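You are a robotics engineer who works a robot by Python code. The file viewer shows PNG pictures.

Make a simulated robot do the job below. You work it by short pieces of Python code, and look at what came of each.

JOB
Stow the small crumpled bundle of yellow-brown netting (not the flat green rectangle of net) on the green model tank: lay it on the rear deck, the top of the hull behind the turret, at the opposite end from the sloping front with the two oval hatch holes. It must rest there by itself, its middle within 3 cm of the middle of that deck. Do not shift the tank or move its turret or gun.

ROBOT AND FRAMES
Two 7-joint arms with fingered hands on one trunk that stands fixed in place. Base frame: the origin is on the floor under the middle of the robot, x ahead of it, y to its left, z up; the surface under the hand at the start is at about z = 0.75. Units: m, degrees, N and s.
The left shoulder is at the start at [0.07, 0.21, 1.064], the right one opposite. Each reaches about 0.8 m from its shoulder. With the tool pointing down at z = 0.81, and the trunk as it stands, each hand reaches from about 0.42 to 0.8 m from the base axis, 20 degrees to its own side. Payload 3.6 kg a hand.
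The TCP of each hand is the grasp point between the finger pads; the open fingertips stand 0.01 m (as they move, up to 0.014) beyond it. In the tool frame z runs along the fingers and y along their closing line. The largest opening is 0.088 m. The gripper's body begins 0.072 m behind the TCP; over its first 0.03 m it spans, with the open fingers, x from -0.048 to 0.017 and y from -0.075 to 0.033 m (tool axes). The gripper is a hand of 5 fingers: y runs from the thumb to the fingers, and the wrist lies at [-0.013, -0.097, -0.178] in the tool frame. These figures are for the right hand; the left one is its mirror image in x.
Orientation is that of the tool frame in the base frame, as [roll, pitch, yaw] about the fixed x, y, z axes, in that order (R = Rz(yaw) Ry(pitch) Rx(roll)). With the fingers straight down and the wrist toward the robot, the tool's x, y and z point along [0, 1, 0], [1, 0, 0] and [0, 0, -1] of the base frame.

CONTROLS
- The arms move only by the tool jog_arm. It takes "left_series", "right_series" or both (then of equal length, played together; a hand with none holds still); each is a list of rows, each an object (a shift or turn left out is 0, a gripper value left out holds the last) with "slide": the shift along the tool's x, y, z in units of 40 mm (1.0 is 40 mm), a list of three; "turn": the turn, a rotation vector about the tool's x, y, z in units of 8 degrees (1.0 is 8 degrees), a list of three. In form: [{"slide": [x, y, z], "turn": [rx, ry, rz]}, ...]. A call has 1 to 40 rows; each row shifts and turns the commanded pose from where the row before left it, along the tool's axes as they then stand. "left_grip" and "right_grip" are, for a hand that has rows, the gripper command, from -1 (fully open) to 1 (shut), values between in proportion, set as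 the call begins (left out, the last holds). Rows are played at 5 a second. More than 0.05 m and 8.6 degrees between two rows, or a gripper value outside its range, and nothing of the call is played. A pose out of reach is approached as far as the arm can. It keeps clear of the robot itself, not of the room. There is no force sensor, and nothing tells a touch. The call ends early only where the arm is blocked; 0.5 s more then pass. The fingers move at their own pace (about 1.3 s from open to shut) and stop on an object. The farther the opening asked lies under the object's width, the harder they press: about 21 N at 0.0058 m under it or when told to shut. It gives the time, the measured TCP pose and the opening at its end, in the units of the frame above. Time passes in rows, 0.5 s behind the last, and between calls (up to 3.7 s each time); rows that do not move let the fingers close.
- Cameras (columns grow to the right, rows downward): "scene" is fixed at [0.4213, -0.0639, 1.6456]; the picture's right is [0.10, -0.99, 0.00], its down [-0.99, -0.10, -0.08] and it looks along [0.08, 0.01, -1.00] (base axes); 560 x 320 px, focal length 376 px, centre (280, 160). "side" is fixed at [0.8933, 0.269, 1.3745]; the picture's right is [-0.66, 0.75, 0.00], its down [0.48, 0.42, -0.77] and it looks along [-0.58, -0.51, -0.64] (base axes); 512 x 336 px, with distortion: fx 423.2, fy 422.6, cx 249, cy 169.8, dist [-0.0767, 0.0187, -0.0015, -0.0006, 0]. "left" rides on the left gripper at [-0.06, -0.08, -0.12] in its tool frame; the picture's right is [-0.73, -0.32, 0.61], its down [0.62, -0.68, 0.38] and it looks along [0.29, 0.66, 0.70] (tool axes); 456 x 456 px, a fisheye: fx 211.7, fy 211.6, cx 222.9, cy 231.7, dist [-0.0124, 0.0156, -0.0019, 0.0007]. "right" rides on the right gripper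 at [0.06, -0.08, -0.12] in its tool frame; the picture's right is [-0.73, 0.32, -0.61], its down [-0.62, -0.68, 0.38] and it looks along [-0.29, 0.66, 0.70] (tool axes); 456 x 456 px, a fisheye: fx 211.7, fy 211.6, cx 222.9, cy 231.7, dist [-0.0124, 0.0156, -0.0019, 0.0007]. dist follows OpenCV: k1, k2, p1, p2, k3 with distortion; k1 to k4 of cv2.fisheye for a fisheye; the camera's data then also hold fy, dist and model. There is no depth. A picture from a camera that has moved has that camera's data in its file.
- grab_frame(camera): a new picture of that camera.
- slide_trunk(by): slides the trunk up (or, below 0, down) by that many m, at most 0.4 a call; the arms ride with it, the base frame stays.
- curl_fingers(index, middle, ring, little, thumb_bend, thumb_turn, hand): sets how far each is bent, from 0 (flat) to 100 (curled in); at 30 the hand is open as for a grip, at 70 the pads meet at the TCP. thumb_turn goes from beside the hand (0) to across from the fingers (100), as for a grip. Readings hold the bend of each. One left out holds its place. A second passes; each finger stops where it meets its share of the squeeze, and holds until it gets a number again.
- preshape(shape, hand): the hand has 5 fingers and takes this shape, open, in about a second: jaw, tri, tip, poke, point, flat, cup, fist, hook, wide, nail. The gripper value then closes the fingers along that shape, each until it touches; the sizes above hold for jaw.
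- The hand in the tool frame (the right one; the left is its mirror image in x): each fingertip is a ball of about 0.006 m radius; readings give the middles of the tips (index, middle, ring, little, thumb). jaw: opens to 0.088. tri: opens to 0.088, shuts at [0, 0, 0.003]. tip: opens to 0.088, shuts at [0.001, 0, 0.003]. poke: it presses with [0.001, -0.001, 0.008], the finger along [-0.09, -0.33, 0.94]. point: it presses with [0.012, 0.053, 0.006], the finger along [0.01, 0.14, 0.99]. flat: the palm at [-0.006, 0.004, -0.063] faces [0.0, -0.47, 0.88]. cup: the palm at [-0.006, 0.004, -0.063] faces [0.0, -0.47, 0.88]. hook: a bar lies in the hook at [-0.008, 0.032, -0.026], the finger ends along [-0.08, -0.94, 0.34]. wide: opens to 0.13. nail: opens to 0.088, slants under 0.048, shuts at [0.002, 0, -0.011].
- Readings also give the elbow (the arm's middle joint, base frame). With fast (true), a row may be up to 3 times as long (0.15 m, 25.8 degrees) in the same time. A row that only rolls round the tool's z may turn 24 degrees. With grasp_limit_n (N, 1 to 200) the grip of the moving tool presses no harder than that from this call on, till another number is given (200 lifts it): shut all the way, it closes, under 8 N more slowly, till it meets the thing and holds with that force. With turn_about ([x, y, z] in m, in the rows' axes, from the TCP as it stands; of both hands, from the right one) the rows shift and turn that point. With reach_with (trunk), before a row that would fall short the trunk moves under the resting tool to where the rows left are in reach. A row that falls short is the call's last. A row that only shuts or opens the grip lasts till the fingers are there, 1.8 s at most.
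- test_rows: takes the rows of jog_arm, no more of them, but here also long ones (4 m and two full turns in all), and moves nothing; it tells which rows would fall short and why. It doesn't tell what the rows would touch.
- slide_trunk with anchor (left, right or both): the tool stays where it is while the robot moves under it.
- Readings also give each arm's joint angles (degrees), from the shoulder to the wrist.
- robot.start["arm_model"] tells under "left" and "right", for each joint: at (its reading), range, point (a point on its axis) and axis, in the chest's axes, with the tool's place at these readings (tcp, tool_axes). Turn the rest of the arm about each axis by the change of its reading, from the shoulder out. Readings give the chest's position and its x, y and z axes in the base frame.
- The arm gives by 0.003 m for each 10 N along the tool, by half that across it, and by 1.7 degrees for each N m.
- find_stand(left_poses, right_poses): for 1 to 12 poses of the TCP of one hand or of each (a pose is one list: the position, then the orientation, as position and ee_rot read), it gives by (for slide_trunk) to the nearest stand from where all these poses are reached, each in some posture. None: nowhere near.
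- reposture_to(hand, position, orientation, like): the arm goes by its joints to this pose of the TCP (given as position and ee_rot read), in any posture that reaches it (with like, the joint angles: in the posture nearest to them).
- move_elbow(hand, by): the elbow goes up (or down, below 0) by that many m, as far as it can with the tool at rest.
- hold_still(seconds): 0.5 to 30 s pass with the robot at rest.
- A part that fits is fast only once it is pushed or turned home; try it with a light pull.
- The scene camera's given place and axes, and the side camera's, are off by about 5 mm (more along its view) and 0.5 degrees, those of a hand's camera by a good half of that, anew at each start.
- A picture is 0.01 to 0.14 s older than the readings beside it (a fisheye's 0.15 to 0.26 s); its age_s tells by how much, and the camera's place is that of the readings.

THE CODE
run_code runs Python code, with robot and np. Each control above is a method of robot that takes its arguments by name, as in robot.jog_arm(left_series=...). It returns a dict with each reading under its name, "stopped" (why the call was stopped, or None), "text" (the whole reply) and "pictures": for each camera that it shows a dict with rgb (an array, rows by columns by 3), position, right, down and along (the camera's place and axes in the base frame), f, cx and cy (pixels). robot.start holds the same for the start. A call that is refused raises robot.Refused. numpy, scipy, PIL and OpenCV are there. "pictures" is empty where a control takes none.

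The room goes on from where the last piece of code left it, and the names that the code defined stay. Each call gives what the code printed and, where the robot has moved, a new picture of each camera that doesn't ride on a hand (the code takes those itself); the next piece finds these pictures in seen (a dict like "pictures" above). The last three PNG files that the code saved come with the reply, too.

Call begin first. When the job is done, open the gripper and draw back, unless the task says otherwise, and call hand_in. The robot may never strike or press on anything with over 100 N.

Request:
begin()

```text
The code runs in /workdir/runs/start0.
t: 0.0
left_position: [0.5775, 0.1299, 0.966]
left_ee_rot: [-179.8, 0.0, 90.0]
left_width: 0.0879
left_shape: jaw
left_bend: [30.0, 30.0, 30.0, 30.0, 30.0, 97.0]
left_fingertips: [[-0.0055, 0.0487, 0.002], [0.0087, 0.0505, 0.0029], [0.0226, 0.0508, 0.0008], [0.0361, 0.0473, -0.0157], [0.0005, -0.0505, 0.0008]]
left_joint angles: [97.3, 40.3, -85.0, 102.5, 64.7, -81.0, 63.2]
left_elbow: [0.3196, 0.3856, 1.0987]
right_position: [0.4909, -0.2865, 0.9512]
right_ee_rot: [-179.8, -0.1, 89.9]
right_width: 0.0874
right_shape: jaw
right_bend: [30.0, 30.0, 30.0, 30.0, 30.0, 97.0]
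right_fingertips: [[0.0044, 0.0487, 0.003], [-0.009, 0.0499, 0.0032], [-0.0235, 0.0497, 0.0006], [-0.036, 0.0483, -0.0159], [0.0, -0.0497, 0.001]]
right_joint angles: [76.3, 72.0, -61.1, 122.3, -112.9, 80.8, -131.6]
right_elbow: [0.1884, -0.4966, 1.0506]
trunk travel left (down, up): [-0.6, 0.34]
chest position: [0.002, -0.0011, 1.0646]
chest axes: [[1.0, -0.0002, -0.0028], [0.0002, 1.0, 0.0006], [0.0028, -0.0006, 1.0]]
at 0 s; pictures: scene, side
```

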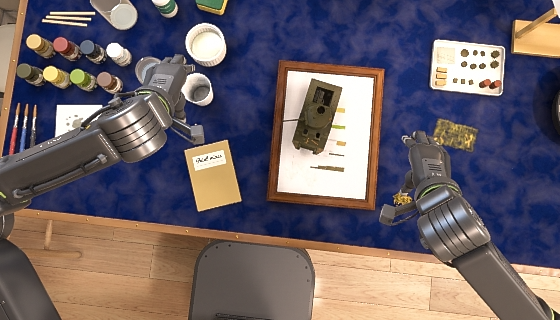

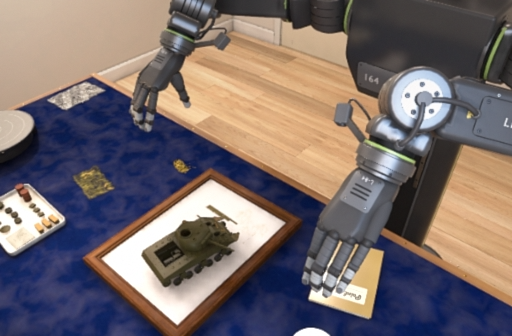

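```python
from PIL import Image
import cv2, json
def save(p, name, box=None, s=3):
    im = Image.fromarray(np.asarray(p['rgb']).astype(np.uint8))
    if box: im = im.crop(box)
    im = im.resize((int(im.width*s), int(im.height*s)), Image.LANCZOS)
    im.save(name)
print(robot.start.keys())
P = robot.start['pictures']
for k,v in P.items():
    print(k, {a:b for a,b in v.items() if a!='rgb'})
save(P['scene'],'a.png',(250,40,490,230),5)
save(P['side'],'b.png',(60,130,320,336),4)
r = robot.grab_frame(camera='right')
print(r['text'])
p=r['pictures']['right']
print({a:b for a,b in p.items() if a!='rgb'})
save(p,'c.png',None,2)
print(robot.start['arm_model'])
```

```text
dict_keys(['stopped', 'text', 't', 'left_position', 'left_ee_rot', 'left_width', 'left_shape', 'left_bend', 'left_fingertips', 'left_joint angles', 'left_elbow', 'right_position', 'right_ee_rot', 'right_width', 'right_shape', 'right_bend', 'right_fingertips', 'right_joint angles', 'right_elbow', 'trunk travel left (down, up)', 'chest position', 'chest axes', 'pictures', 'arm_model'])
scene {'position': array([ 0.4213, -0.0639,  1.6456]), 'right': array([ 0.1038, -0.9946,  0.    ]), 'down': array([-0.9914, -0.1034, -0.0801]), 'along': array([ 0.0797,  0.0083, -0.9968]), 'f': 376.0, 'cx': 280.0, 'cy': 160.0, 'age_s': 0.072}
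right {'position': array([ 0.4117, -0.2264,  1.0698]), 'right': array([ 0.3243, -0.727 ,  0.6052]), 'down': array([-0.6824, -0.6229, -0.3826]), 'along': array([ 0.6552, -0.2889, -0.6981]), 'f': 211.7, 'cx': 222.9, 'cy': 231.7, 'fy': 211.6, 'dist': array([-0.0124,  0.0156, -0.0019,  0.0007]), 'model': 'fisheye', 'age_s': 0.19}
left {'position': array([0.4948, 0.0715, 1.0853]), 'right': array([-0.3243, -0.7253, -0.6073]), 'down': array([-0.681 ,  0.6246, -0.3823]), 'along': array([ 0.6566,  0.2896, -0.6965]), 'f': 211.7, 'cx': 222.9, 'cy': 231.7, 'fy': 211.6, 'dist': array([-0.0124,  0.0156, -0.0019,  0.0007]), 'model': 'fisheye', 'age_s': 0.215}
side {'position': array([0.8933, 0.269 , 1.3745]), 'right': array([-0.6585,  0.7526,  0.    ]), 'down': array([ 0.4828,  0.4224, -0.7671]), 'along': array([-0.5774, -0.5051, -0.6415]), 'f': 423.2, 'cx': 249.0, 'cy': 169.8, 'fy': 422.6, 'dist': array([-0.0767,  0.0187, -0.0015, -0.0006,  0.    ]), 'model': 'radial', 'age_s': 0.069}
taken
{'position': array([ 0.4117, -0.2264,  1.0698]), 'right': array([ 0.3243, -0.727 ,  0.6052]), 'down': array([-0.6824, -0.6229, -0.3826]), 'along': array([ 0.6552, -0.2889, -0.6981]), 'f': 211.7, 'cx': 222.9, 'cy': 231.7, 'fy': 211.6, 'dist': array([-0.0124,  0.0156, -0.0019,  0.0007]), 'model': 'fisheye', 'age_s': 0.19}
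{'left': {'at': [97.34, 40.33, -85.03, 102.49, 64.68, -80.96, 63.21], 'range': [[-66.0, 170.0], [-23.0, 147.0], [-147.0, 147.0], [2.0, 144.0], [-164.0, 164.0], [-81.0, 81.0], [-172.0, 172.0]], 'point': [[0.067, 0.143, 0.0002], [0.067, 0.2109, 0.0002], [0.1366, 0.2705, 0.0093], [0.3172, 0.3874, 0.0356], [0.3845, 0.3189, 0.053], [0.4736, 0.1443, 0.0817], [0.5069, 0.1443, 0.0379]], 'axis': [[0.0, -1.0, 0.0006], [-0.1304, 0.0006, 0.9915], [-0.7558, -0.6473, -0.0991], [0.1856, -0.0667, -0.9804], [-0.4496, 0.8814, -0.145], [-0.7104, -0.4513, -0.54], [-0.6053, 0.0004, 0.796]], 'slides': [False, False, False, False, False, False, False], 'tcp': [0.5712, 0.1316, -0.0957], 'tool_axes': [[-0.0002, 1.0, -0.0007], [1.0, 0.0003, 0.0044], [0.0044, -0.0007, -1.0]]}, 'right': {'at': [76.26, 71.99, -61.12, 122.34, -112.93, 80.82, -131.63], 'range': [[-66.0, 170.0], [-23.0, 147.0], [-147.0, 147.0], [2.0, 144.0], [-164.0, 164.0], [-81.0, 81.0], [-172.0, 172.0]], 'point': [[0.067, -0.1417, 0.0004], [0.067, -0.2097, 0.0005], [0.0947, -0.2972, -0.0062], [0.1861, -0.4935, -0.0137], [0.2655, -0.444, 0.014], [0.3881, -0.2979, 0.0674], [0.4214, -0.2979, 0.0236]], 'axis': [[0.0, -1.0, 0.0006], [-0.2349, -0.0006, -0.972], [0.3005, -0.9511, -0.072], [-0.2408, -0.1487, 0.9591], [0.619, 0.7376, 0.2698], [-0.5946, 0.6646, -0.4525], [0.6052, -0.0005, -0.7961]], 'slides': [False, False, False, False, False, False, False], 'tcp': [0.4858, -0.2854, -0.11], 'tool_axes': [[0.0006, 1.0, -0.0001], [1.0, -0.0006, 0.0043], [0.0043, -0.0001, -1.0]]}}
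at 0 s; pictures: a.png, b.png, c.png
```

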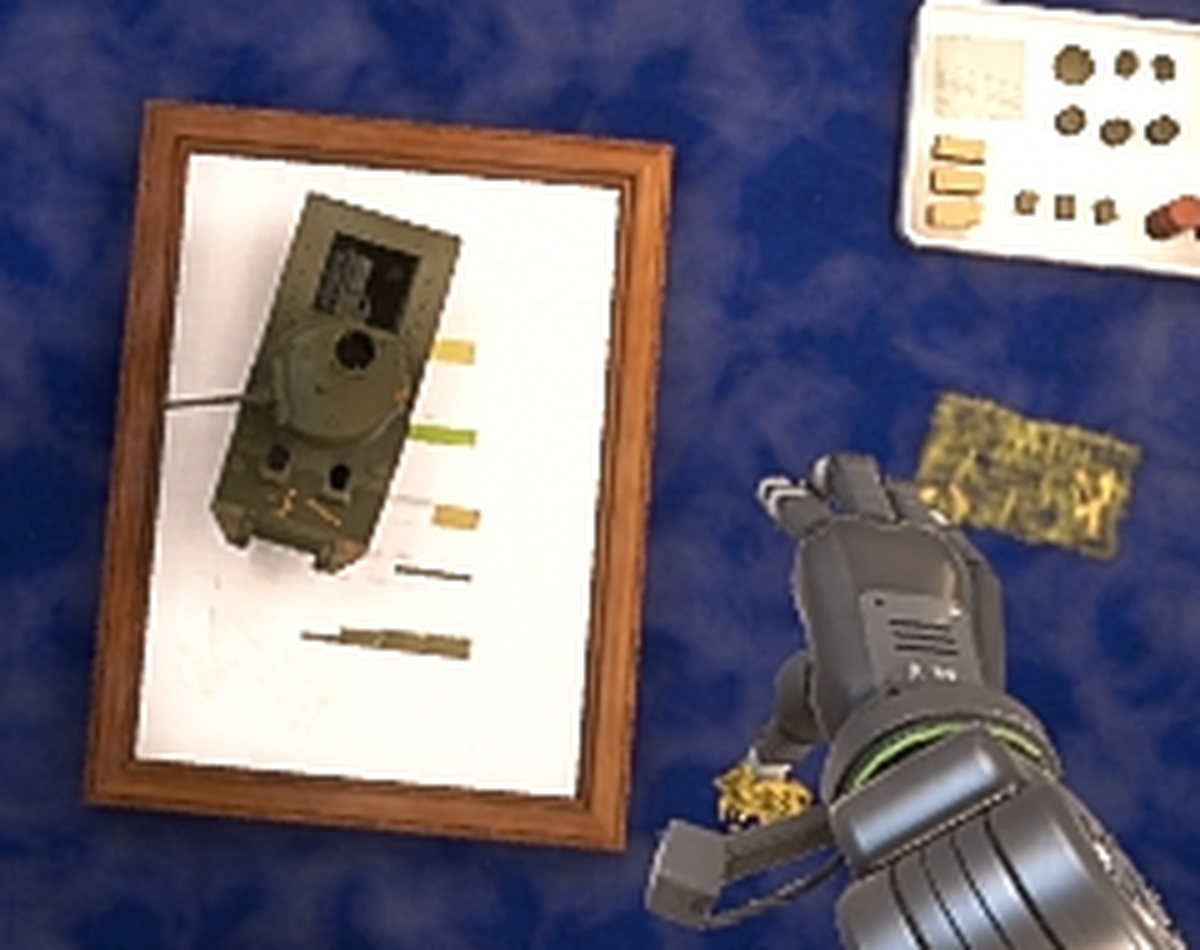

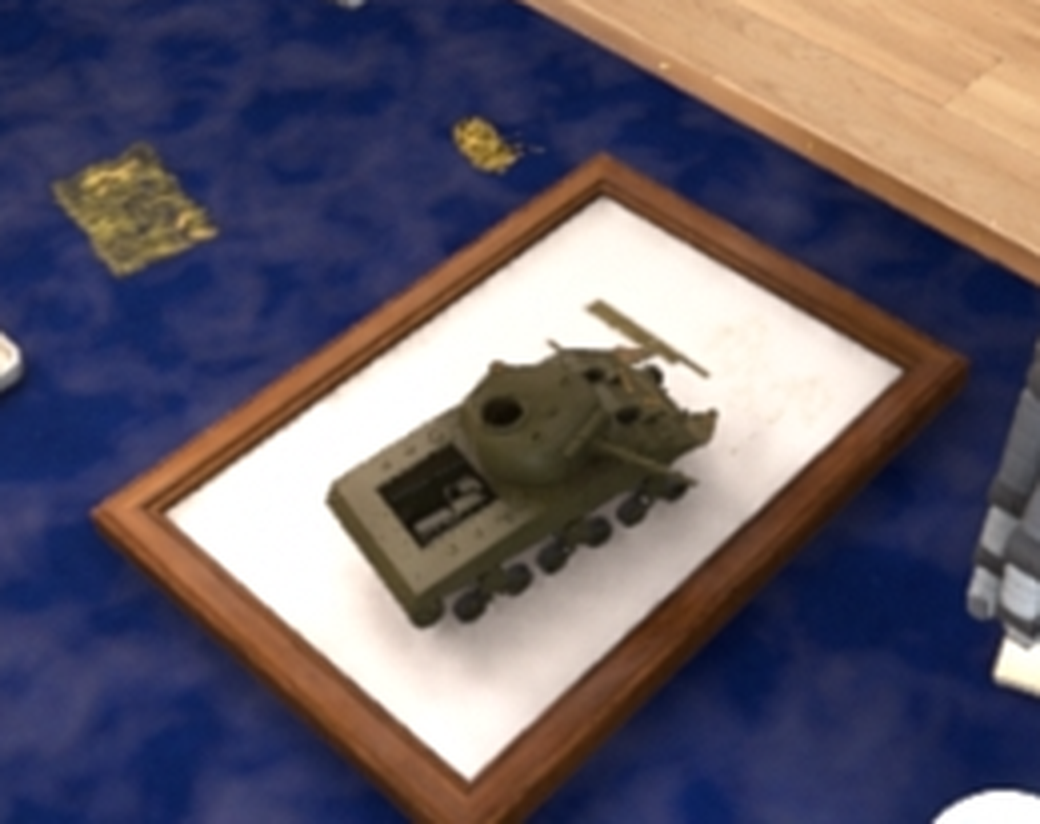

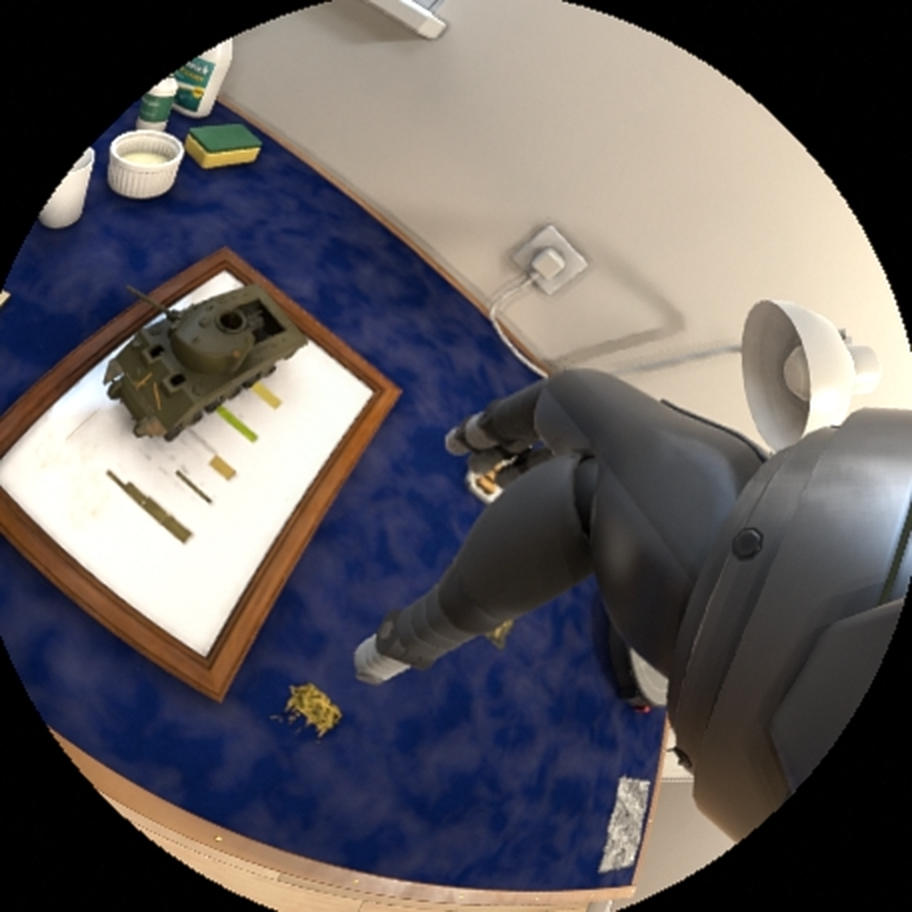

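```python
from scipy.spatial.transform import Rotation as Rot
def ray(p,u,v):
    fx=p['f']; fy=p.get('fy',fx)
    K=np.array([[fx,0,p['cx']],[0,fy,p['cy']],[0,0,1.]])
    m=p.get('model')
    pt=np.array([[[u,v]]],float)
    if m=='fisheye':
        x,y=cv2.fisheye.undistortPoints(pt,K,np.array(p['dist'],float))[0,0]
    elif m=='radial':
        x,y=cv2.undistortPoints(pt,K,np.array(p['dist'],float))[0,0]
    else:
        x,y=(u-p['cx'])/fx,(v-p['cy'])/fy
    d=x*np.array(p['right'])+y*np.array(p['down'])+np.array(p['along'])
    return np.array(p['position']),d/np.linalg.norm(d)
def proj(p,X):
    X=np.atleast_2d(X)-p['position']
    c=np.stack([X@p['right'],X@p['down'],X@p['along']],1)
    fx=p['f']; fy=p.get('fy',fx)
    K=np.array([[fx,0,p['cx']],[0,fy,p['cy']],[0,0,1.]])
    m=p.get('model')
    if m=='fisheye':
        r=np.hypot(c[:,0],c[:,1]); th=np.arctan2(r,c[:,2]); k=p['dist']
        td=th*(1+k[0]*th**2+k[1]*th**4+k[2]*th**6+k[3]*th**8)
        return np.stack([fx*td*c[:,0]/r+p['cx'],fy*td*c[:,1]/r+p['cy']],1)
    d=np.array(p['dist'],float) if m=='radial' else np.zeros(5)
    return cv2.projectPoints(c,np.zeros(3),np.zeros(3),K,d)[0][:,0]
def onz(p,u,v,z):
    o,d=ray(p,u,v); return o+d*(z-o[2])/d[2]
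def tri(obs):
    A=np.zeros((3,3)); b=np.zeros(3); rs=[]
    for p,u,v in obs:
        o,d=ray(p,u,v); M=np.eye(3)-np.outer(d,d); A+=M; b+=M@o; rs.append((o,M))
    X=np.linalg.solve(A,b)
    return X.round(4),[round(float(np.linalg.norm(M@(X-o))),4) for o,M in rs]
S=P['scene']; D=P['side']; H0=p
sc=lambda x,y:(S,250+(x+.5)/5-.5,40+(y+.5)/5-.5)
sd=lambda x,y:(D,60+(x+.5)/4-.5,130+(y+.5)/4-.5)
h0=lambda x,y:(H0,(x+.5)/2-.5,(y+.5)/2-.5)
print('bundle',tri([sc(762,797),sd(485,145),h0(314,708)]))
print('frame near right',tri([sc(625,850),sd(604,152),h0(220,701)]))
print('frame far right',tri([sc(675,145),sd(92,513),h0(402,391)]))
print('frame near left',tri([sc(83,803),sd(970,357)]))
print('white near right',tri([sc(576,796),sd(603,196),h0(206,657)]))
print('white far right',tri([sc(619,190),sd(166,514),h0(374,392)]))
print('white far left',tri([sc(190,154),sd(470,781),h0(227,271)]))
print('white near left',tri([sc(136,758),sd(903,372)]))
print('hole far right',tri([sc(420,258),sd(376,487)]))
print('hole far left',tri([sc(336,232),sd(421,550)]))
print('hole near left',tri([sc(311,309),sd(498,498)]))
print('hole near right',tri([sc(396,335),sd(450,443)]))
print('deck far right',tri([sc(461,240),sd(333,487)]))
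print('deck far left',tri([sc(312,194),sd(415,597)]))
print('turret hatch',tri([sc(355,350),sd(501,411),h0(232,321)]))
print('gun tip',tri([sc(165,405),sd(695,484),h0(129,289)]))
```

```text
bundle (array([ 0.4302, -0.3476,  0.7556]), [0.004, 0.0018, 0.0028])
frame near right (array([ 0.3995, -0.2814,  0.768 ]), [0.005, 0.0028, 0.0031])
frame far right (array([ 0.7338, -0.2755,  0.7672]), [0.0069, 0.0031, 0.0043])
frame near left (array([ 0.3937, -0.0325,  0.7683]), [0.0024, 0.0024])
white near right (array([ 0.4217, -0.2589,  0.7626]), [0.004, 0.002, 0.0024])
white far right (array([ 0.7102, -0.2526,  0.7633]), [0.0061, 0.0028, 0.0036])
white far left (array([ 0.7064, -0.0488,  0.7622]), [0.0041, 0.0025, 0.0017])
white near left (array([ 0.4171, -0.055 ,  0.7607]), [0.002, 0.002])
hole far right (array([ 0.6549, -0.1597,  0.8069]), [0.0027, 0.0027])
hole far left (array([ 0.6633, -0.1206,  0.8056]), [0.0028, 0.0028])
hole near left (array([ 0.6259, -0.1129,  0.8109]), [0.0022, 0.0022])
hole near right (array([ 0.6184, -0.1523,  0.8092]), [0.0021, 0.0021])
deck far right (array([ 0.6659, -0.1775,  0.8025]), [0.0034, 0.0034])
deck far left (array([ 0.6799, -0.1073,  0.8027]), [0.0039, 0.0039])
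turret hatch (array([ 0.6037, -0.1306,  0.8345]), [0.0038, 0.0015, 0.0024])
gun tip (array([ 0.5721, -0.0497,  0.823 ]), [0.0047, 0.0027, 0.0021])
at 0 s; pictures: none, as the robot has not moved
```

```python
state={'r':robot.start}
def cur(hand='right'):
    r=state['r']
    return np.array(r[hand+'_position'],float), Rot.from_euler('xyz',r[hand+'_ee_rot'],degrees=True)
def mkrows(p0,R0,p1,R1,step=0.02,rstep=6):
    p1=np.array(p1,float)
    rv=(R0.inv()*R1).as_rotvec()
    n=int(max(1,np.ceil(np.linalg.norm(p1-p0)/step),np.ceil(np.degrees(np.linalg.norm(rv))/rstep)))
    rows=[];R=R0
    for i in range(n):
        rows.append({'slide':(R.inv().apply((p1-p0)/n)/0.04).tolist(),'turn':(np.degrees(rv/n)/8).tolist()})
        R=R*Rot.from_rotvec(rv/n)
    return rows
def show(r,hand='right'):
    print('t',r['t'],'stopped',r['stopped'],r[hand+'_position'],r[hand+'_ee_rot'],'w',r[hand+'_width'],'q',r[hand+'_joint angles'],'elbow',r[hand+'_elbow'])
def go(p1,R1=None,step=0.02,rstep=6,hand='right',test=False,**kw):
    p0,R0=cur(hand)
    if R1 is None: R1=R0
    rows=mkrows(p0,R0,p1,R1,step,rstep)
    if test:
        print(robot.test_rows(**{hand+'_series':rows[:40]})['text']); return
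    for i in range(0,len(rows),40):
        r=robot.jog_arm(**{hand+'_series':rows[i:i+40]},**kw); state['r']=r
        if r['stopped']: print(r['text']); break
    show(r,hand); return r
def E(r,p,y): return Rot.from_euler('xyz',[r,p,y],degrees=True)
def Rd(yaw=0): return E(180,0,90+yaw)
def snap(cam='right'):
    return robot.grab_frame(camera=cam)['pictures'][cam]
go([0.46,-0.36,0.85],Rd(),test=True)
r=go([0.46,-0.36,0.85],Rd())
print(r['text'])
H1=snap()
save(H1,'a.png',None,2)
u,v=proj(H1,[0.43,-0.348,0.756])[0]; print(u,v)
save(H1,'b.png',(int(u)-50,int(v)-50,int(u)+50,int(v)+50),8)
```

```text
every row is in reach
right fingertips at the last pose, as now bent (base frame): [[0.508, -0.354, 0.848], [0.509, -0.368, 0.847], [0.509, -0.382, 0.85], [0.507, -0.395, 0.866], [0.409, -0.359, 0.849]]
t 2.5 stopped None [0.4615, -0.3588, 0.8494] [-179.8, -0.1, 89.9] w 0.0877 q [64.2, 87.7, -70.8, 123.3, -119.4, 56.2, -135.7] elbow [0.1099, -0.518, 1.0564]
t: 2.5
left_position: [0.5775, 0.13, 0.9664]
left_ee_rot: [-179.8, -0.1, 90.0]
left_width: 0.0879
left_shape: jaw
left_bend: [30.0, 30.0, 30.0, 30.0, 30.0, 97.0]
left_fingertips: [[-0.0055, 0.0487, 0.002], [0.0087, 0.0505, 0.0029], [0.0226, 0.0508, 0.0008], [0.0361, 0.0473, -0.0157], [0.0005, -0.0505, 0.0008]]
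left_joint angles: [97.3, 40.3, -85.0, 102.4, 64.7, -80.9, 63.1]
left_elbow: [0.3193, 0.3875, 1.101]
right_position: [0.4615, -0.3588, 0.8494]
right_ee_rot: [-179.8, -0.1, 89.9]
right_width: 0.0877
right_shape: jaw
right_bend: [30.0, 30.0, 30.0, 30.0, 30.0, 97.0]
right_fingertips: [[0.0044, 0.0487, 0.003], [-0.009, 0.0499, 0.0032], [-0.0235, 0.0497, 0.0006], [-0.036, 0.0483, -0.0159], [0.0, -0.0497, 0.001]]
right_joint angles: [64.2, 87.7, -70.8, 123.3, -119.4, 56.2, -135.7]
right_elbow: [0.1099, -0.518, 1.0564]
right joints allow a turn about the tool's z of: [30.0, -20.0]
trunk travel left (down, up): [-0.6, 0.34]
chest position: [0.0042, -0.0008, 1.0636]
chest axes: [[1.0, 0.0, -0.0025], [0.0, 1.0, 0.0008], [0.0025, -0.0008, 1.0]]
147.24213000849218 310.68562557196424
at 3 s; pictures: scene, side, a.png, b.png
```

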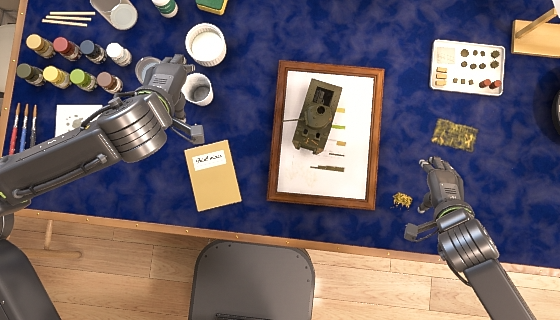

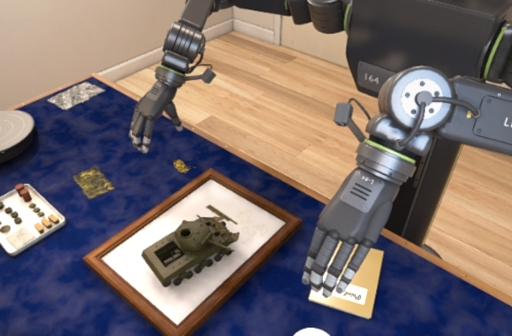

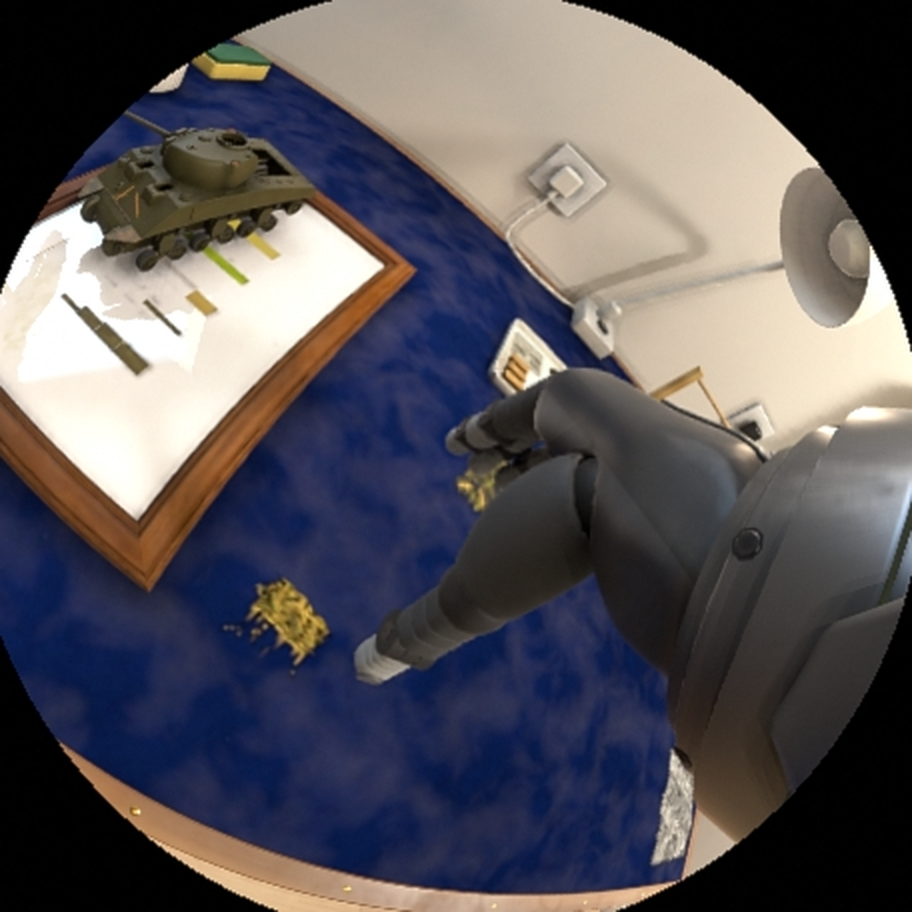

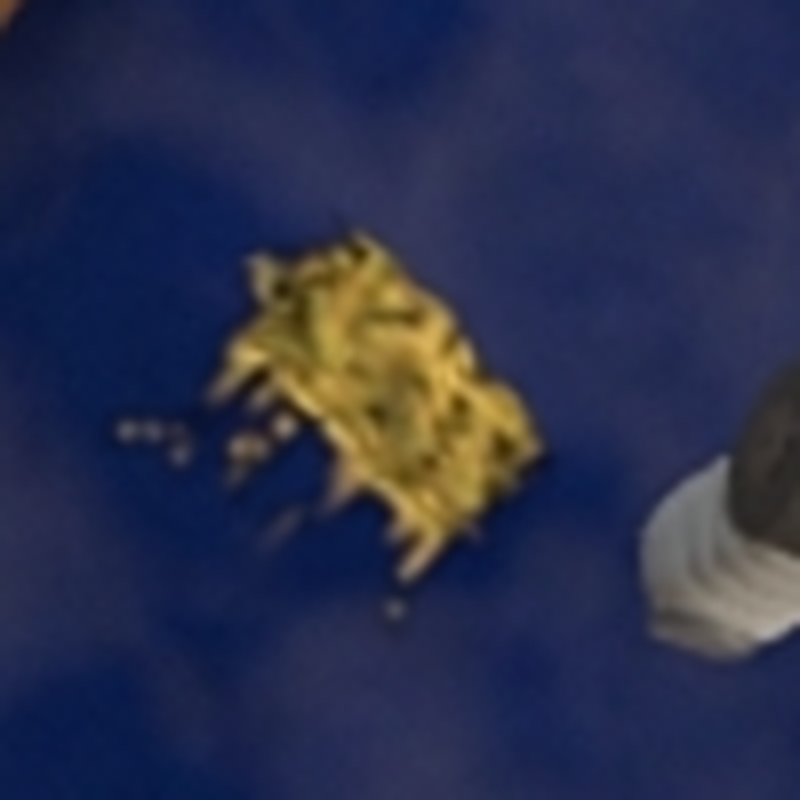

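```python
def ortho(p,c,z,half=0.04,res=0.0002,grid=0.01):
    n=int(2*half/res)
    ii,jj=np.meshgrid(np.arange(n),np.arange(n),indexing='ij')
    X=np.stack([c[0]+half-ii*res,c[1]+half-jj*res,np.full(ii.shape,z)],-1).reshape(-1,3)
    uv=proj(p,X).reshape(n,n,2).astype(np.float32)
    im=cv2.remap(np.ascontiguousarray(p['rgb']).astype(np.uint8),uv[...,0],uv[...,1],cv2.INTER_CUBIC)
    if grid:
        ov=im.copy()
        for x in np.arange(np.ceil((c[0]-half)/grid)*grid,c[0]+half,grid):
            i=int(round((c[0]+half-x)/res)); cv2.line(ov,(0,i),(n,i),(255,255,255),1); cv2.putText(im,'%.2f'%x,(0,i-2),0,0.35,(255,80,80));cv2.putText(ov,'%.2f'%x,(0,i-2),0,0.35,(255,80,80))
        for y in np.arange(np.ceil((c[1]-half)/grid)*grid,c[1]+half,grid):
            j=int(round((c[1]+half-y)/res)); cv2.line(ov,(j,0),(j,n),(255,255,255),1); cv2.putText(im,'%.2f'%y,(j-18,10),0,0.35,(255,80,80));cv2.putText(ov,'%.2f'%y,(j-18,10),0,0.35,(255,80,80))
        im=cv2.addWeighted(im,0.75,ov,0.25,0)
    return im
S1=seen['scene'];D1=seen['side']
ims=[ortho(q,(0.43,-0.348),0.756) for q in (S1,D1,H0,H1)]
Image.fromarray(np.vstack([np.hstack(ims[:2]),np.hstack(ims[2:])])).save('a.png')
```

```text
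at 3 s; pictures: a.png
```

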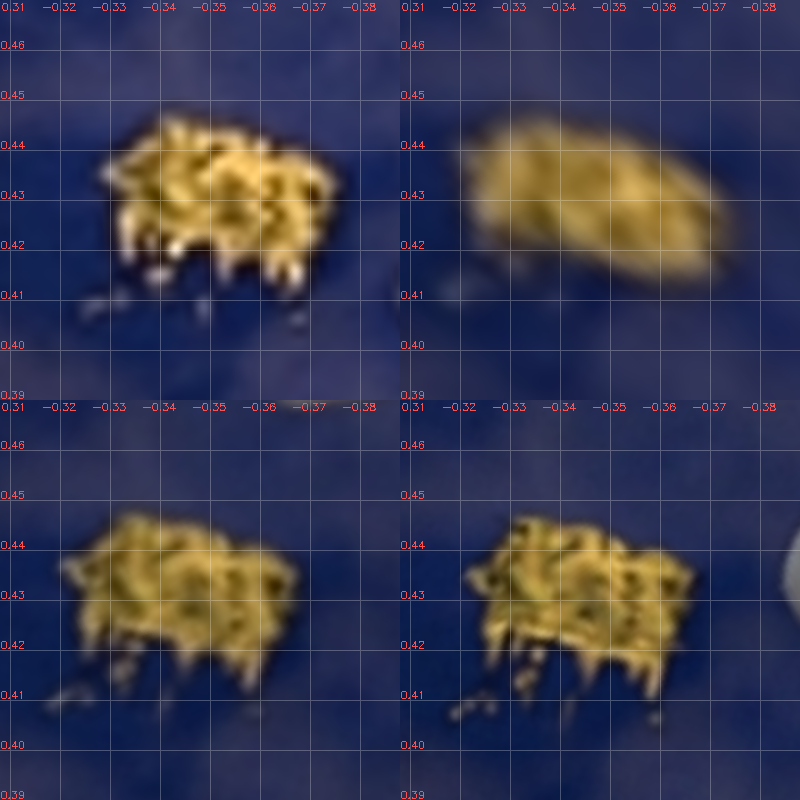

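```python
r=go([0.50,-0.33,0.93],Rd())
go([0.68,-0.21,0.90],Rd(),test=True)
r=go([0.68,-0.21,0.90],Rd())
H2=snap()
save(H2,'a.png',None,2)
u,v=proj(H2,[0.64,-0.137,0.807])[0]; print(u,v)
save(H2,'b.png',(int(u)-80,int(v)-80,int(u)+80,int(v)+80),6)
Image.fromarray(ortho(H2,(0.63,-0.137),0.807,half=0.08)).save('c.png')
```

```text
t 4.0 stopped None [0.4971, -0.3296, 0.931] [179.7, 0.3, 90.0] w 0.0877 q [73.2, 77.6, -62.6, 118.7, -112.5, 72.9, -138.2] elbow [0.1611, -0.5047, 1.0529]
every row is in reach
right fingertips at the last pose, as now bent (base frame): [[0.729, -0.205, 0.899], [0.73, -0.219, 0.898], [0.73, -0.233, 0.901], [0.728, -0.246, 0.916], [0.63, -0.21, 0.899]]
t 7.6 stopped None [0.681, -0.2092, 0.9032] [-180.0, -0.3, 90.0] w 0.0877 q [84.5, 37.1, -76.9, 74.9, -119.5, 68.6, -140.3] elbow [0.3312, -0.3718, 1.0439]
91.2257713456012 280.59292739305675
at 8 s; pictures: scene, side, a.png, b.png, c.png
```

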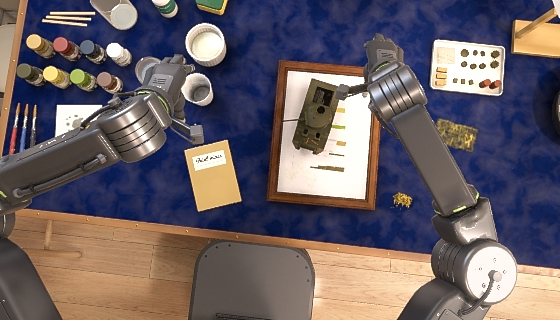

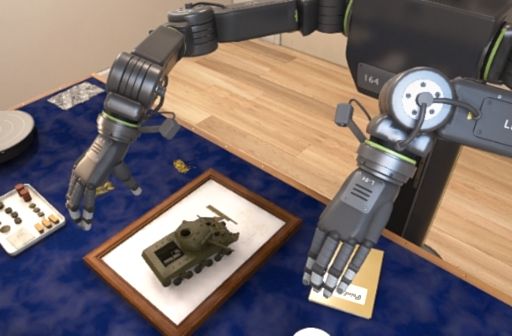

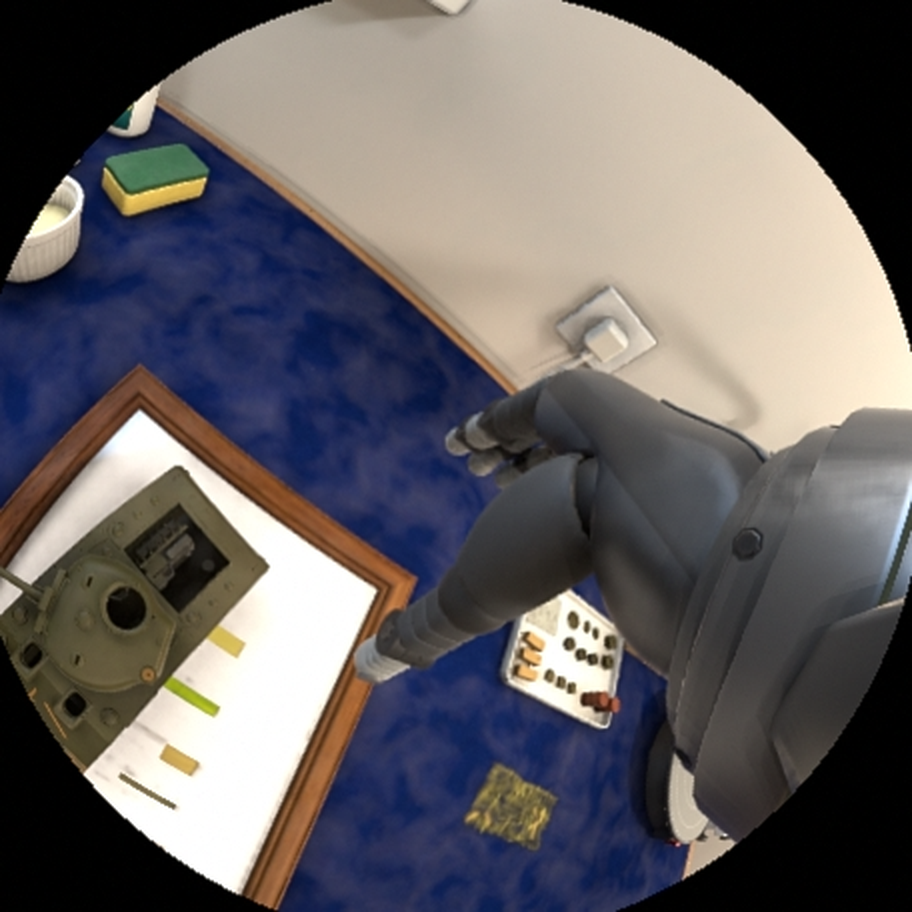

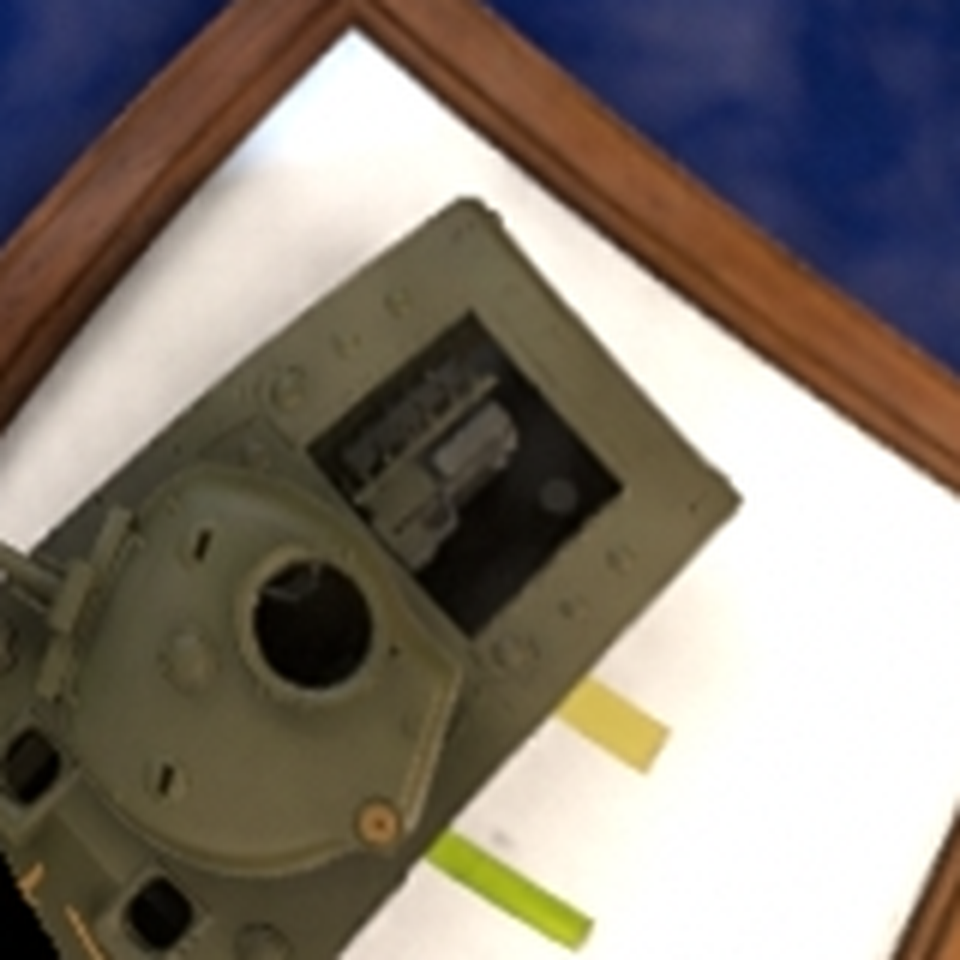

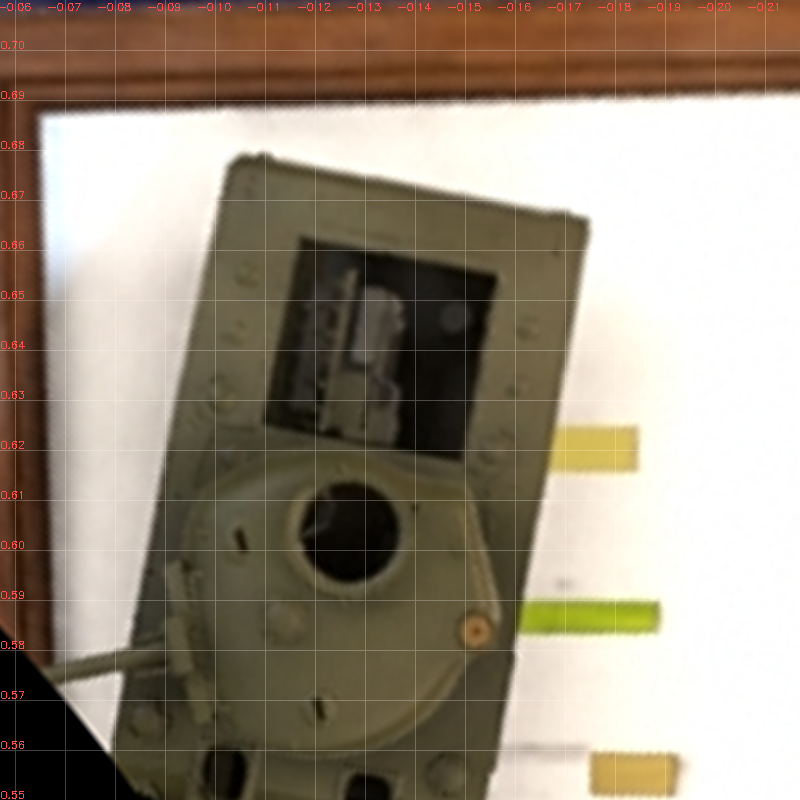

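```python
r=go([0.66,-0.26,0.87],Rd(30))
H3=snap()
save(H3,'a.png',None,2)
u,v=proj(H3,[0.64,-0.137,0.807])[0]; print(u,v)
b3=(int(u)-70,int(v)-70,int(u)+70,int(v)+70);print(b3)
save(H3,'b.png',b3,7)
Image.fromarray(ortho(H3,(0.63,-0.137),0.807,half=0.08)).save('c.png')
for yaw in (-11,10,35,79):
    print(yaw); go([0.66,-0.135,0.815],Rd(yaw),test=True)
```

```text
t 9.4 stopped None [0.6637, -0.2475, 0.8754] [180.0, 0.5, 112.6] w 0.0877 q [90.6, 45.4, -94.6, 74.1, -93.9, 49.3, -171.9] elbow [0.3069, -0.4081, 1.0739]
100.34369193035243 203.10129718150674
(30, 133, 170, 273)
-11
every row is in reach
right fingertips at the last pose, as now bent (base frame): [[0.709, -0.139, 0.814], [0.708, -0.153, 0.813], [0.705, -0.167, 0.816], [0.701, -0.179, 0.832], [0.611, -0.125, 0.815]]
10
every row is in reach
right fingertips at the last pose, as now bent (base frame): [[0.708, -0.121, 0.814], [0.711, -0.135, 0.813], [0.714, -0.149, 0.816], [0.714, -0.162, 0.832], [0.611, -0.143, 0.815]]
35
right hand would fall short: row 3, 6, 7 (row 3: joint 7 at its end (1 is at the shoulder); short by 0.01 m and 1.0 degrees; another posture of the arm reaches the last pose; with reach_with the robot looks for a place from which the rows are in reach)
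right fingertips at the last pose, as now bent (base frame): [[0.698, -0.103, 0.814], [0.707, -0.113, 0.813], [0.715, -0.125, 0.816], [0.72, -0.137, 0.832], [0.619, -0.163, 0.815]]
79
right hand would fall short: row 1, 2, 3, 4, 5, 6, 7, 8, 9, 10 (row 1: joint 7 at its end (1 is at the shoulder); short by 0.011 m and 5.0 degrees; another posture of the arm reaches the last pose; with reach_with the robot looks for a place from which the rows are in reach)
right fingertips at the last pose, as now bent (base frame): [[0.665, -0.086, 0.814], [0.679, -0.087, 0.813], [0.693, -0.09, 0.816], [0.705, -0.094, 0.832], [0.651, -0.184, 0.815]]
at 9 s; pictures: scene, side, a.png, b.png, c.png
```

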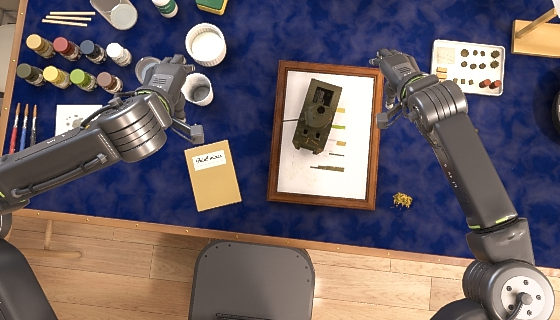

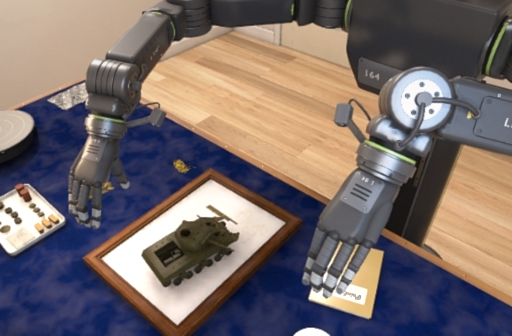

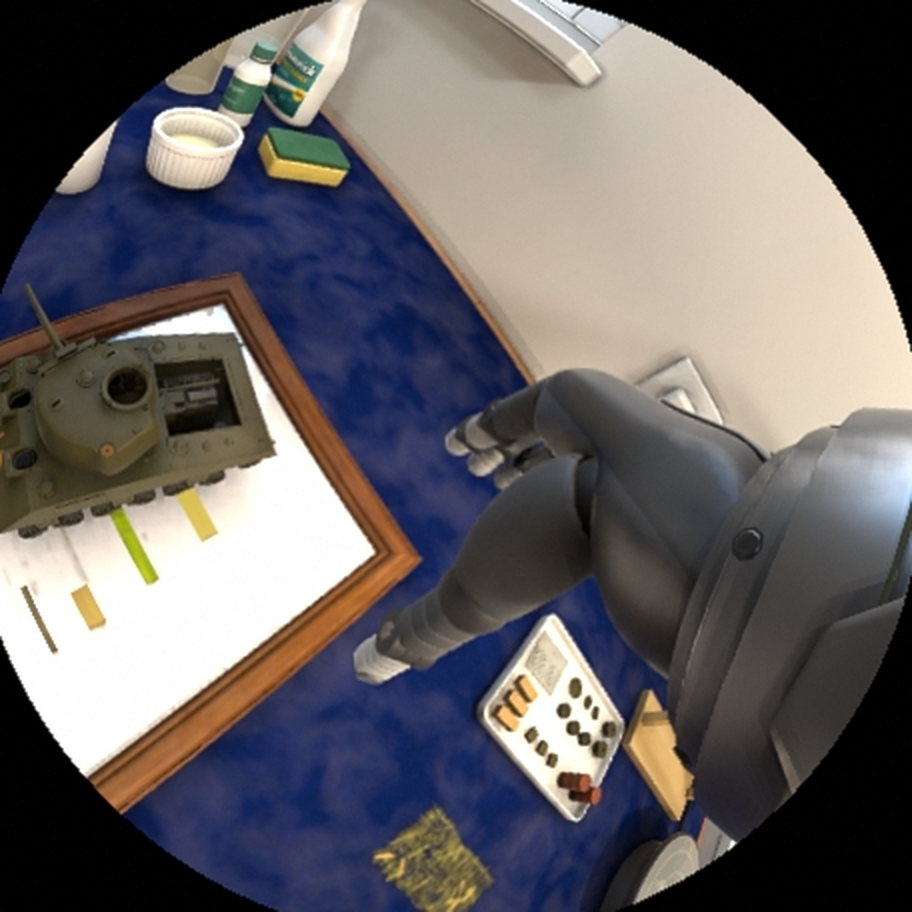

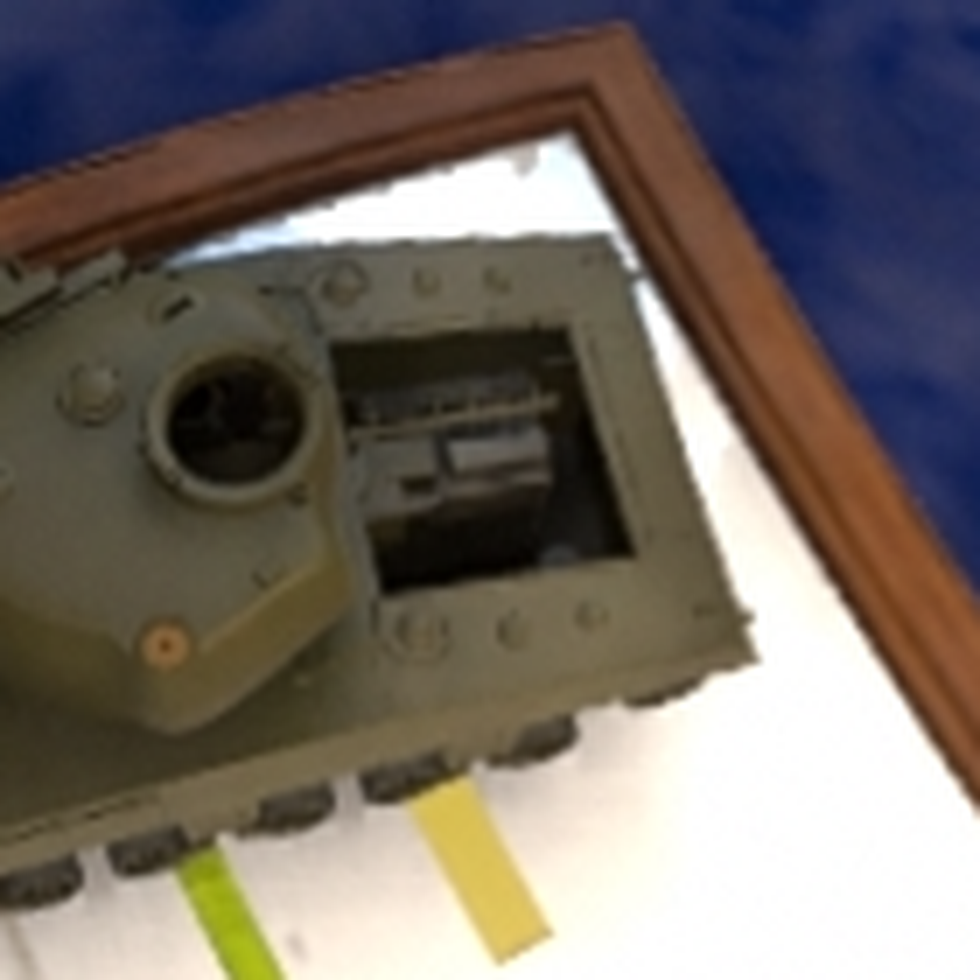

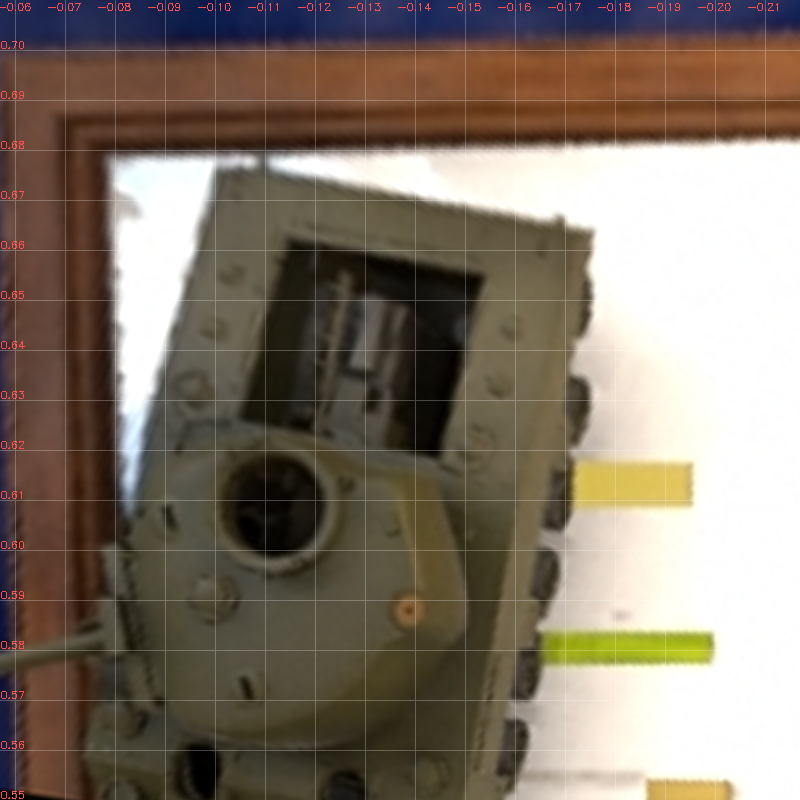

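```python
h2=lambda x,y:(H2,11+(x+.5)/6-.5,200+(y+.5)/6-.5)
h3=lambda x,y:(H3,30+(x+.5)/7-.5,133+(y+.5)/7-.5)
h2f=lambda x,y:(H2,(x+.5)/2-.5,(y+.5)/2-.5)
h3f=lambda x,y:(H3,(x+.5)/2-.5,(y+.5)/2-.5)
h1f=lambda x,y:(H1,(x+.5)/2-.5,(y+.5)/2-.5)
pts={
'hole far right':[sc(420,258),sd(376,487),h2(624,488),h3(636,556)],
'hole far left':[sc(336,232),sd(421,550),h2(471,309),h3(569,326)],
'hole near left':[sc(311,309),sd(498,498),h2(306,446),h3(329,341)],
'hole near right':[sc(396,335),sd(450,443),h2(472,639),h3(381,596)],
'orange':[sc(400,397),sd(496,366),h2(379,824),h3(164,645)],
'hatch':[sc(355,350),sd(501,411),h0(232,321),h2(312,623),h3(236,423)],
'white far right':[sc(619,190),sd(166,514),h0(374,392),h1f(385,265),h2f(377,589),h3f(375,551)],
'white far left':[sc(190,154),sd(470,781),h0(227,271),h2(353,28),h3(570,131)],
'white near right':[sc(576,796),sd(603,196),h0(206,657),h1f(137,519)],
'frame far right':[sc(675,145),sd(92,513),h0(402,391),h1f(417,269),h2f(418,578),h3f(421,561)],
'frame near right':[sc(625,850),sd(604,152),h0(220,701),h1f(150,591)],
'yellow mark a':[sc(474,342),h2(670,733),h3(552,935),h0(281,402),h1f(280,253)],
'yellow mark b':[sc(473,364),h2(647,773),h3(502,965),h0(274,409),h1f(272,260)],
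'gun tip':[sc(165,405),sd(695,484),h0(129,289),h3f(28,286)],
}
for k,o in pts.items(): print(k,tri(o))
from scipy.optimize import least_squares
def adj(p,x):
    q=dict(p); Rc=np.stack([p['right'],p['down'],p['along']],1)
    q['position']=p['position']+Rc@x[:3]
    Rn=Rc@Rot.from_rotvec(x[3:]).as_matrix()
    q['right'],q['down'],q['along']=Rn.T
    return q
def cid(p): return 0 if p.get('model') is None else (1 if p['model']=='radial' else 2)
keys=list(pts)
X0=np.array([tri(pts[k])[0] for k in keys])
def res(x):
    c=x[:18].reshape(3,6); X=x[18:].reshape(-1,3); out=[]
    for k,Xi in zip(keys,X):
        for p,u,v in pts[k]:
            out+=list((proj(adj(p,c[cid(p)]),Xi)[0]-[u,v])/0.5)
    sg=np.array([[.004,.004,.007,.007,.007,.007]]*2+[[.002,.002,.003,.004,.004,.004]])
    return np.r_[out,(c/sg).ravel()]
sol=least_squares(res,np.r_[np.zeros(18),X0.ravel()],loss='soft_l1',x_scale=0.001)
CAL=sol.x[:18].reshape(3,6); print(CAL.round(4), np.sqrt(np.mean(sol.fun**2)))
for k,Xi in zip(keys,sol.x[18:].reshape(-1,3)): print(k,Xi.round(4))
C=lambda p: adj(p,CAL[cid(p)])
ims=[ortho(C(q),(0.43,-0.348),0.756) for q in (S1,D1,H0,H1)]
Image.fromarray(np.vstack([np.hstack(ims[:2]),np.hstack(ims[2:])])).save('a.png')
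```

```text
hole far right (array([ 0.6545, -0.1571,  0.81  ]), [0.0045, 0.0018, 0.0008, 0.0023])
hole far left (array([ 0.6626, -0.1182,  0.8091]), [0.0045, 0.002, 0.0009, 0.0022])
hole near left (array([ 0.6253, -0.111 ,  0.8141]), [0.0036, 0.0018, 0.0005, 0.0021])
hole near right (array([ 0.6178, -0.1497,  0.813 ]), [0.004, 0.0018, 0.0004, 0.0028])
orange (array([ 0.586 , -0.1524,  0.834 ]), [0.0033, 0.0016, 0.0005, 0.002])
hatch (array([ 0.6033, -0.13  ,  0.8353]), [0.0043, 0.0014, 0.0018, 0.0002, 0.0014])
white far right (array([ 0.7096, -0.2504,  0.7647]), [0.0079, 0.0017, 0.0017, 0.0025, 0.0003, 0.0023])
white far left (array([ 0.7054, -0.048 ,  0.7635]), [0.0051, 0.0021, 0.0007, 0.0008, 0.0027])
white near right (array([ 0.4219, -0.2576,  0.7646]), [0.0049, 0.0019, 0.0013, 0.0022])
frame far right (array([ 0.733 , -0.2733,  0.769 ]), [0.0085, 0.0024, 0.0025, 0.003, 0.0007, 0.0022])
frame near right (array([ 0.3992, -0.2812,  0.7681]), [0.0052, 0.0025, 0.0031, 0.0009])
yellow mark a (array([ 0.6278, -0.1907,  0.7664]), [0.0055, 0.001, 0.0008, 0.0028, 0.0029])
yellow mark b (array([ 0.6183, -0.1909,  0.7646]), [0.0057, 0.0011, 0.0012, 0.0032, 0.0026])
gun tip (array([ 0.5721, -0.0493,  0.8243]), [0.005, 0.0027, 0.0019, 0.0017])
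[[ 0.0001  0.0002  0.0048 -0.0029 -0.0066  0.0029]
 [ 0.0025 -0.0014  0.0059  0.0007 -0.0003  0.0104]
 [-0.0003  0.0009 -0.0038 -0.0058  0.0024  0.0079]] 0.6734515464033843
hole far right [ 0.6507 -0.156   0.8123]
hole far left [ 0.6592 -0.1171  0.8113]
hole near left [ 0.6221 -0.1097  0.816 ]
hole near right [ 0.6142 -0.1482  0.8152]
orange [ 0.5825 -0.1507  0.8356]
hatch [ 0.6003 -0.1289  0.8369]
white far right [ 0.7047 -0.2501  0.7675]
white far left [ 0.7023 -0.048   0.7663]
white near right [ 0.4187 -0.2549  0.7665]
frame far right [ 0.7277 -0.2733  0.7717]
frame near right [ 0.3956 -0.2792  0.768 ]
yellow mark a [ 0.6251 -0.1901  0.7667]
yellow mark b [ 0.6157 -0.1902  0.7651]
gun tip [ 0.5701 -0.0474  0.8264]
at 9 s; pictures: a.png
```

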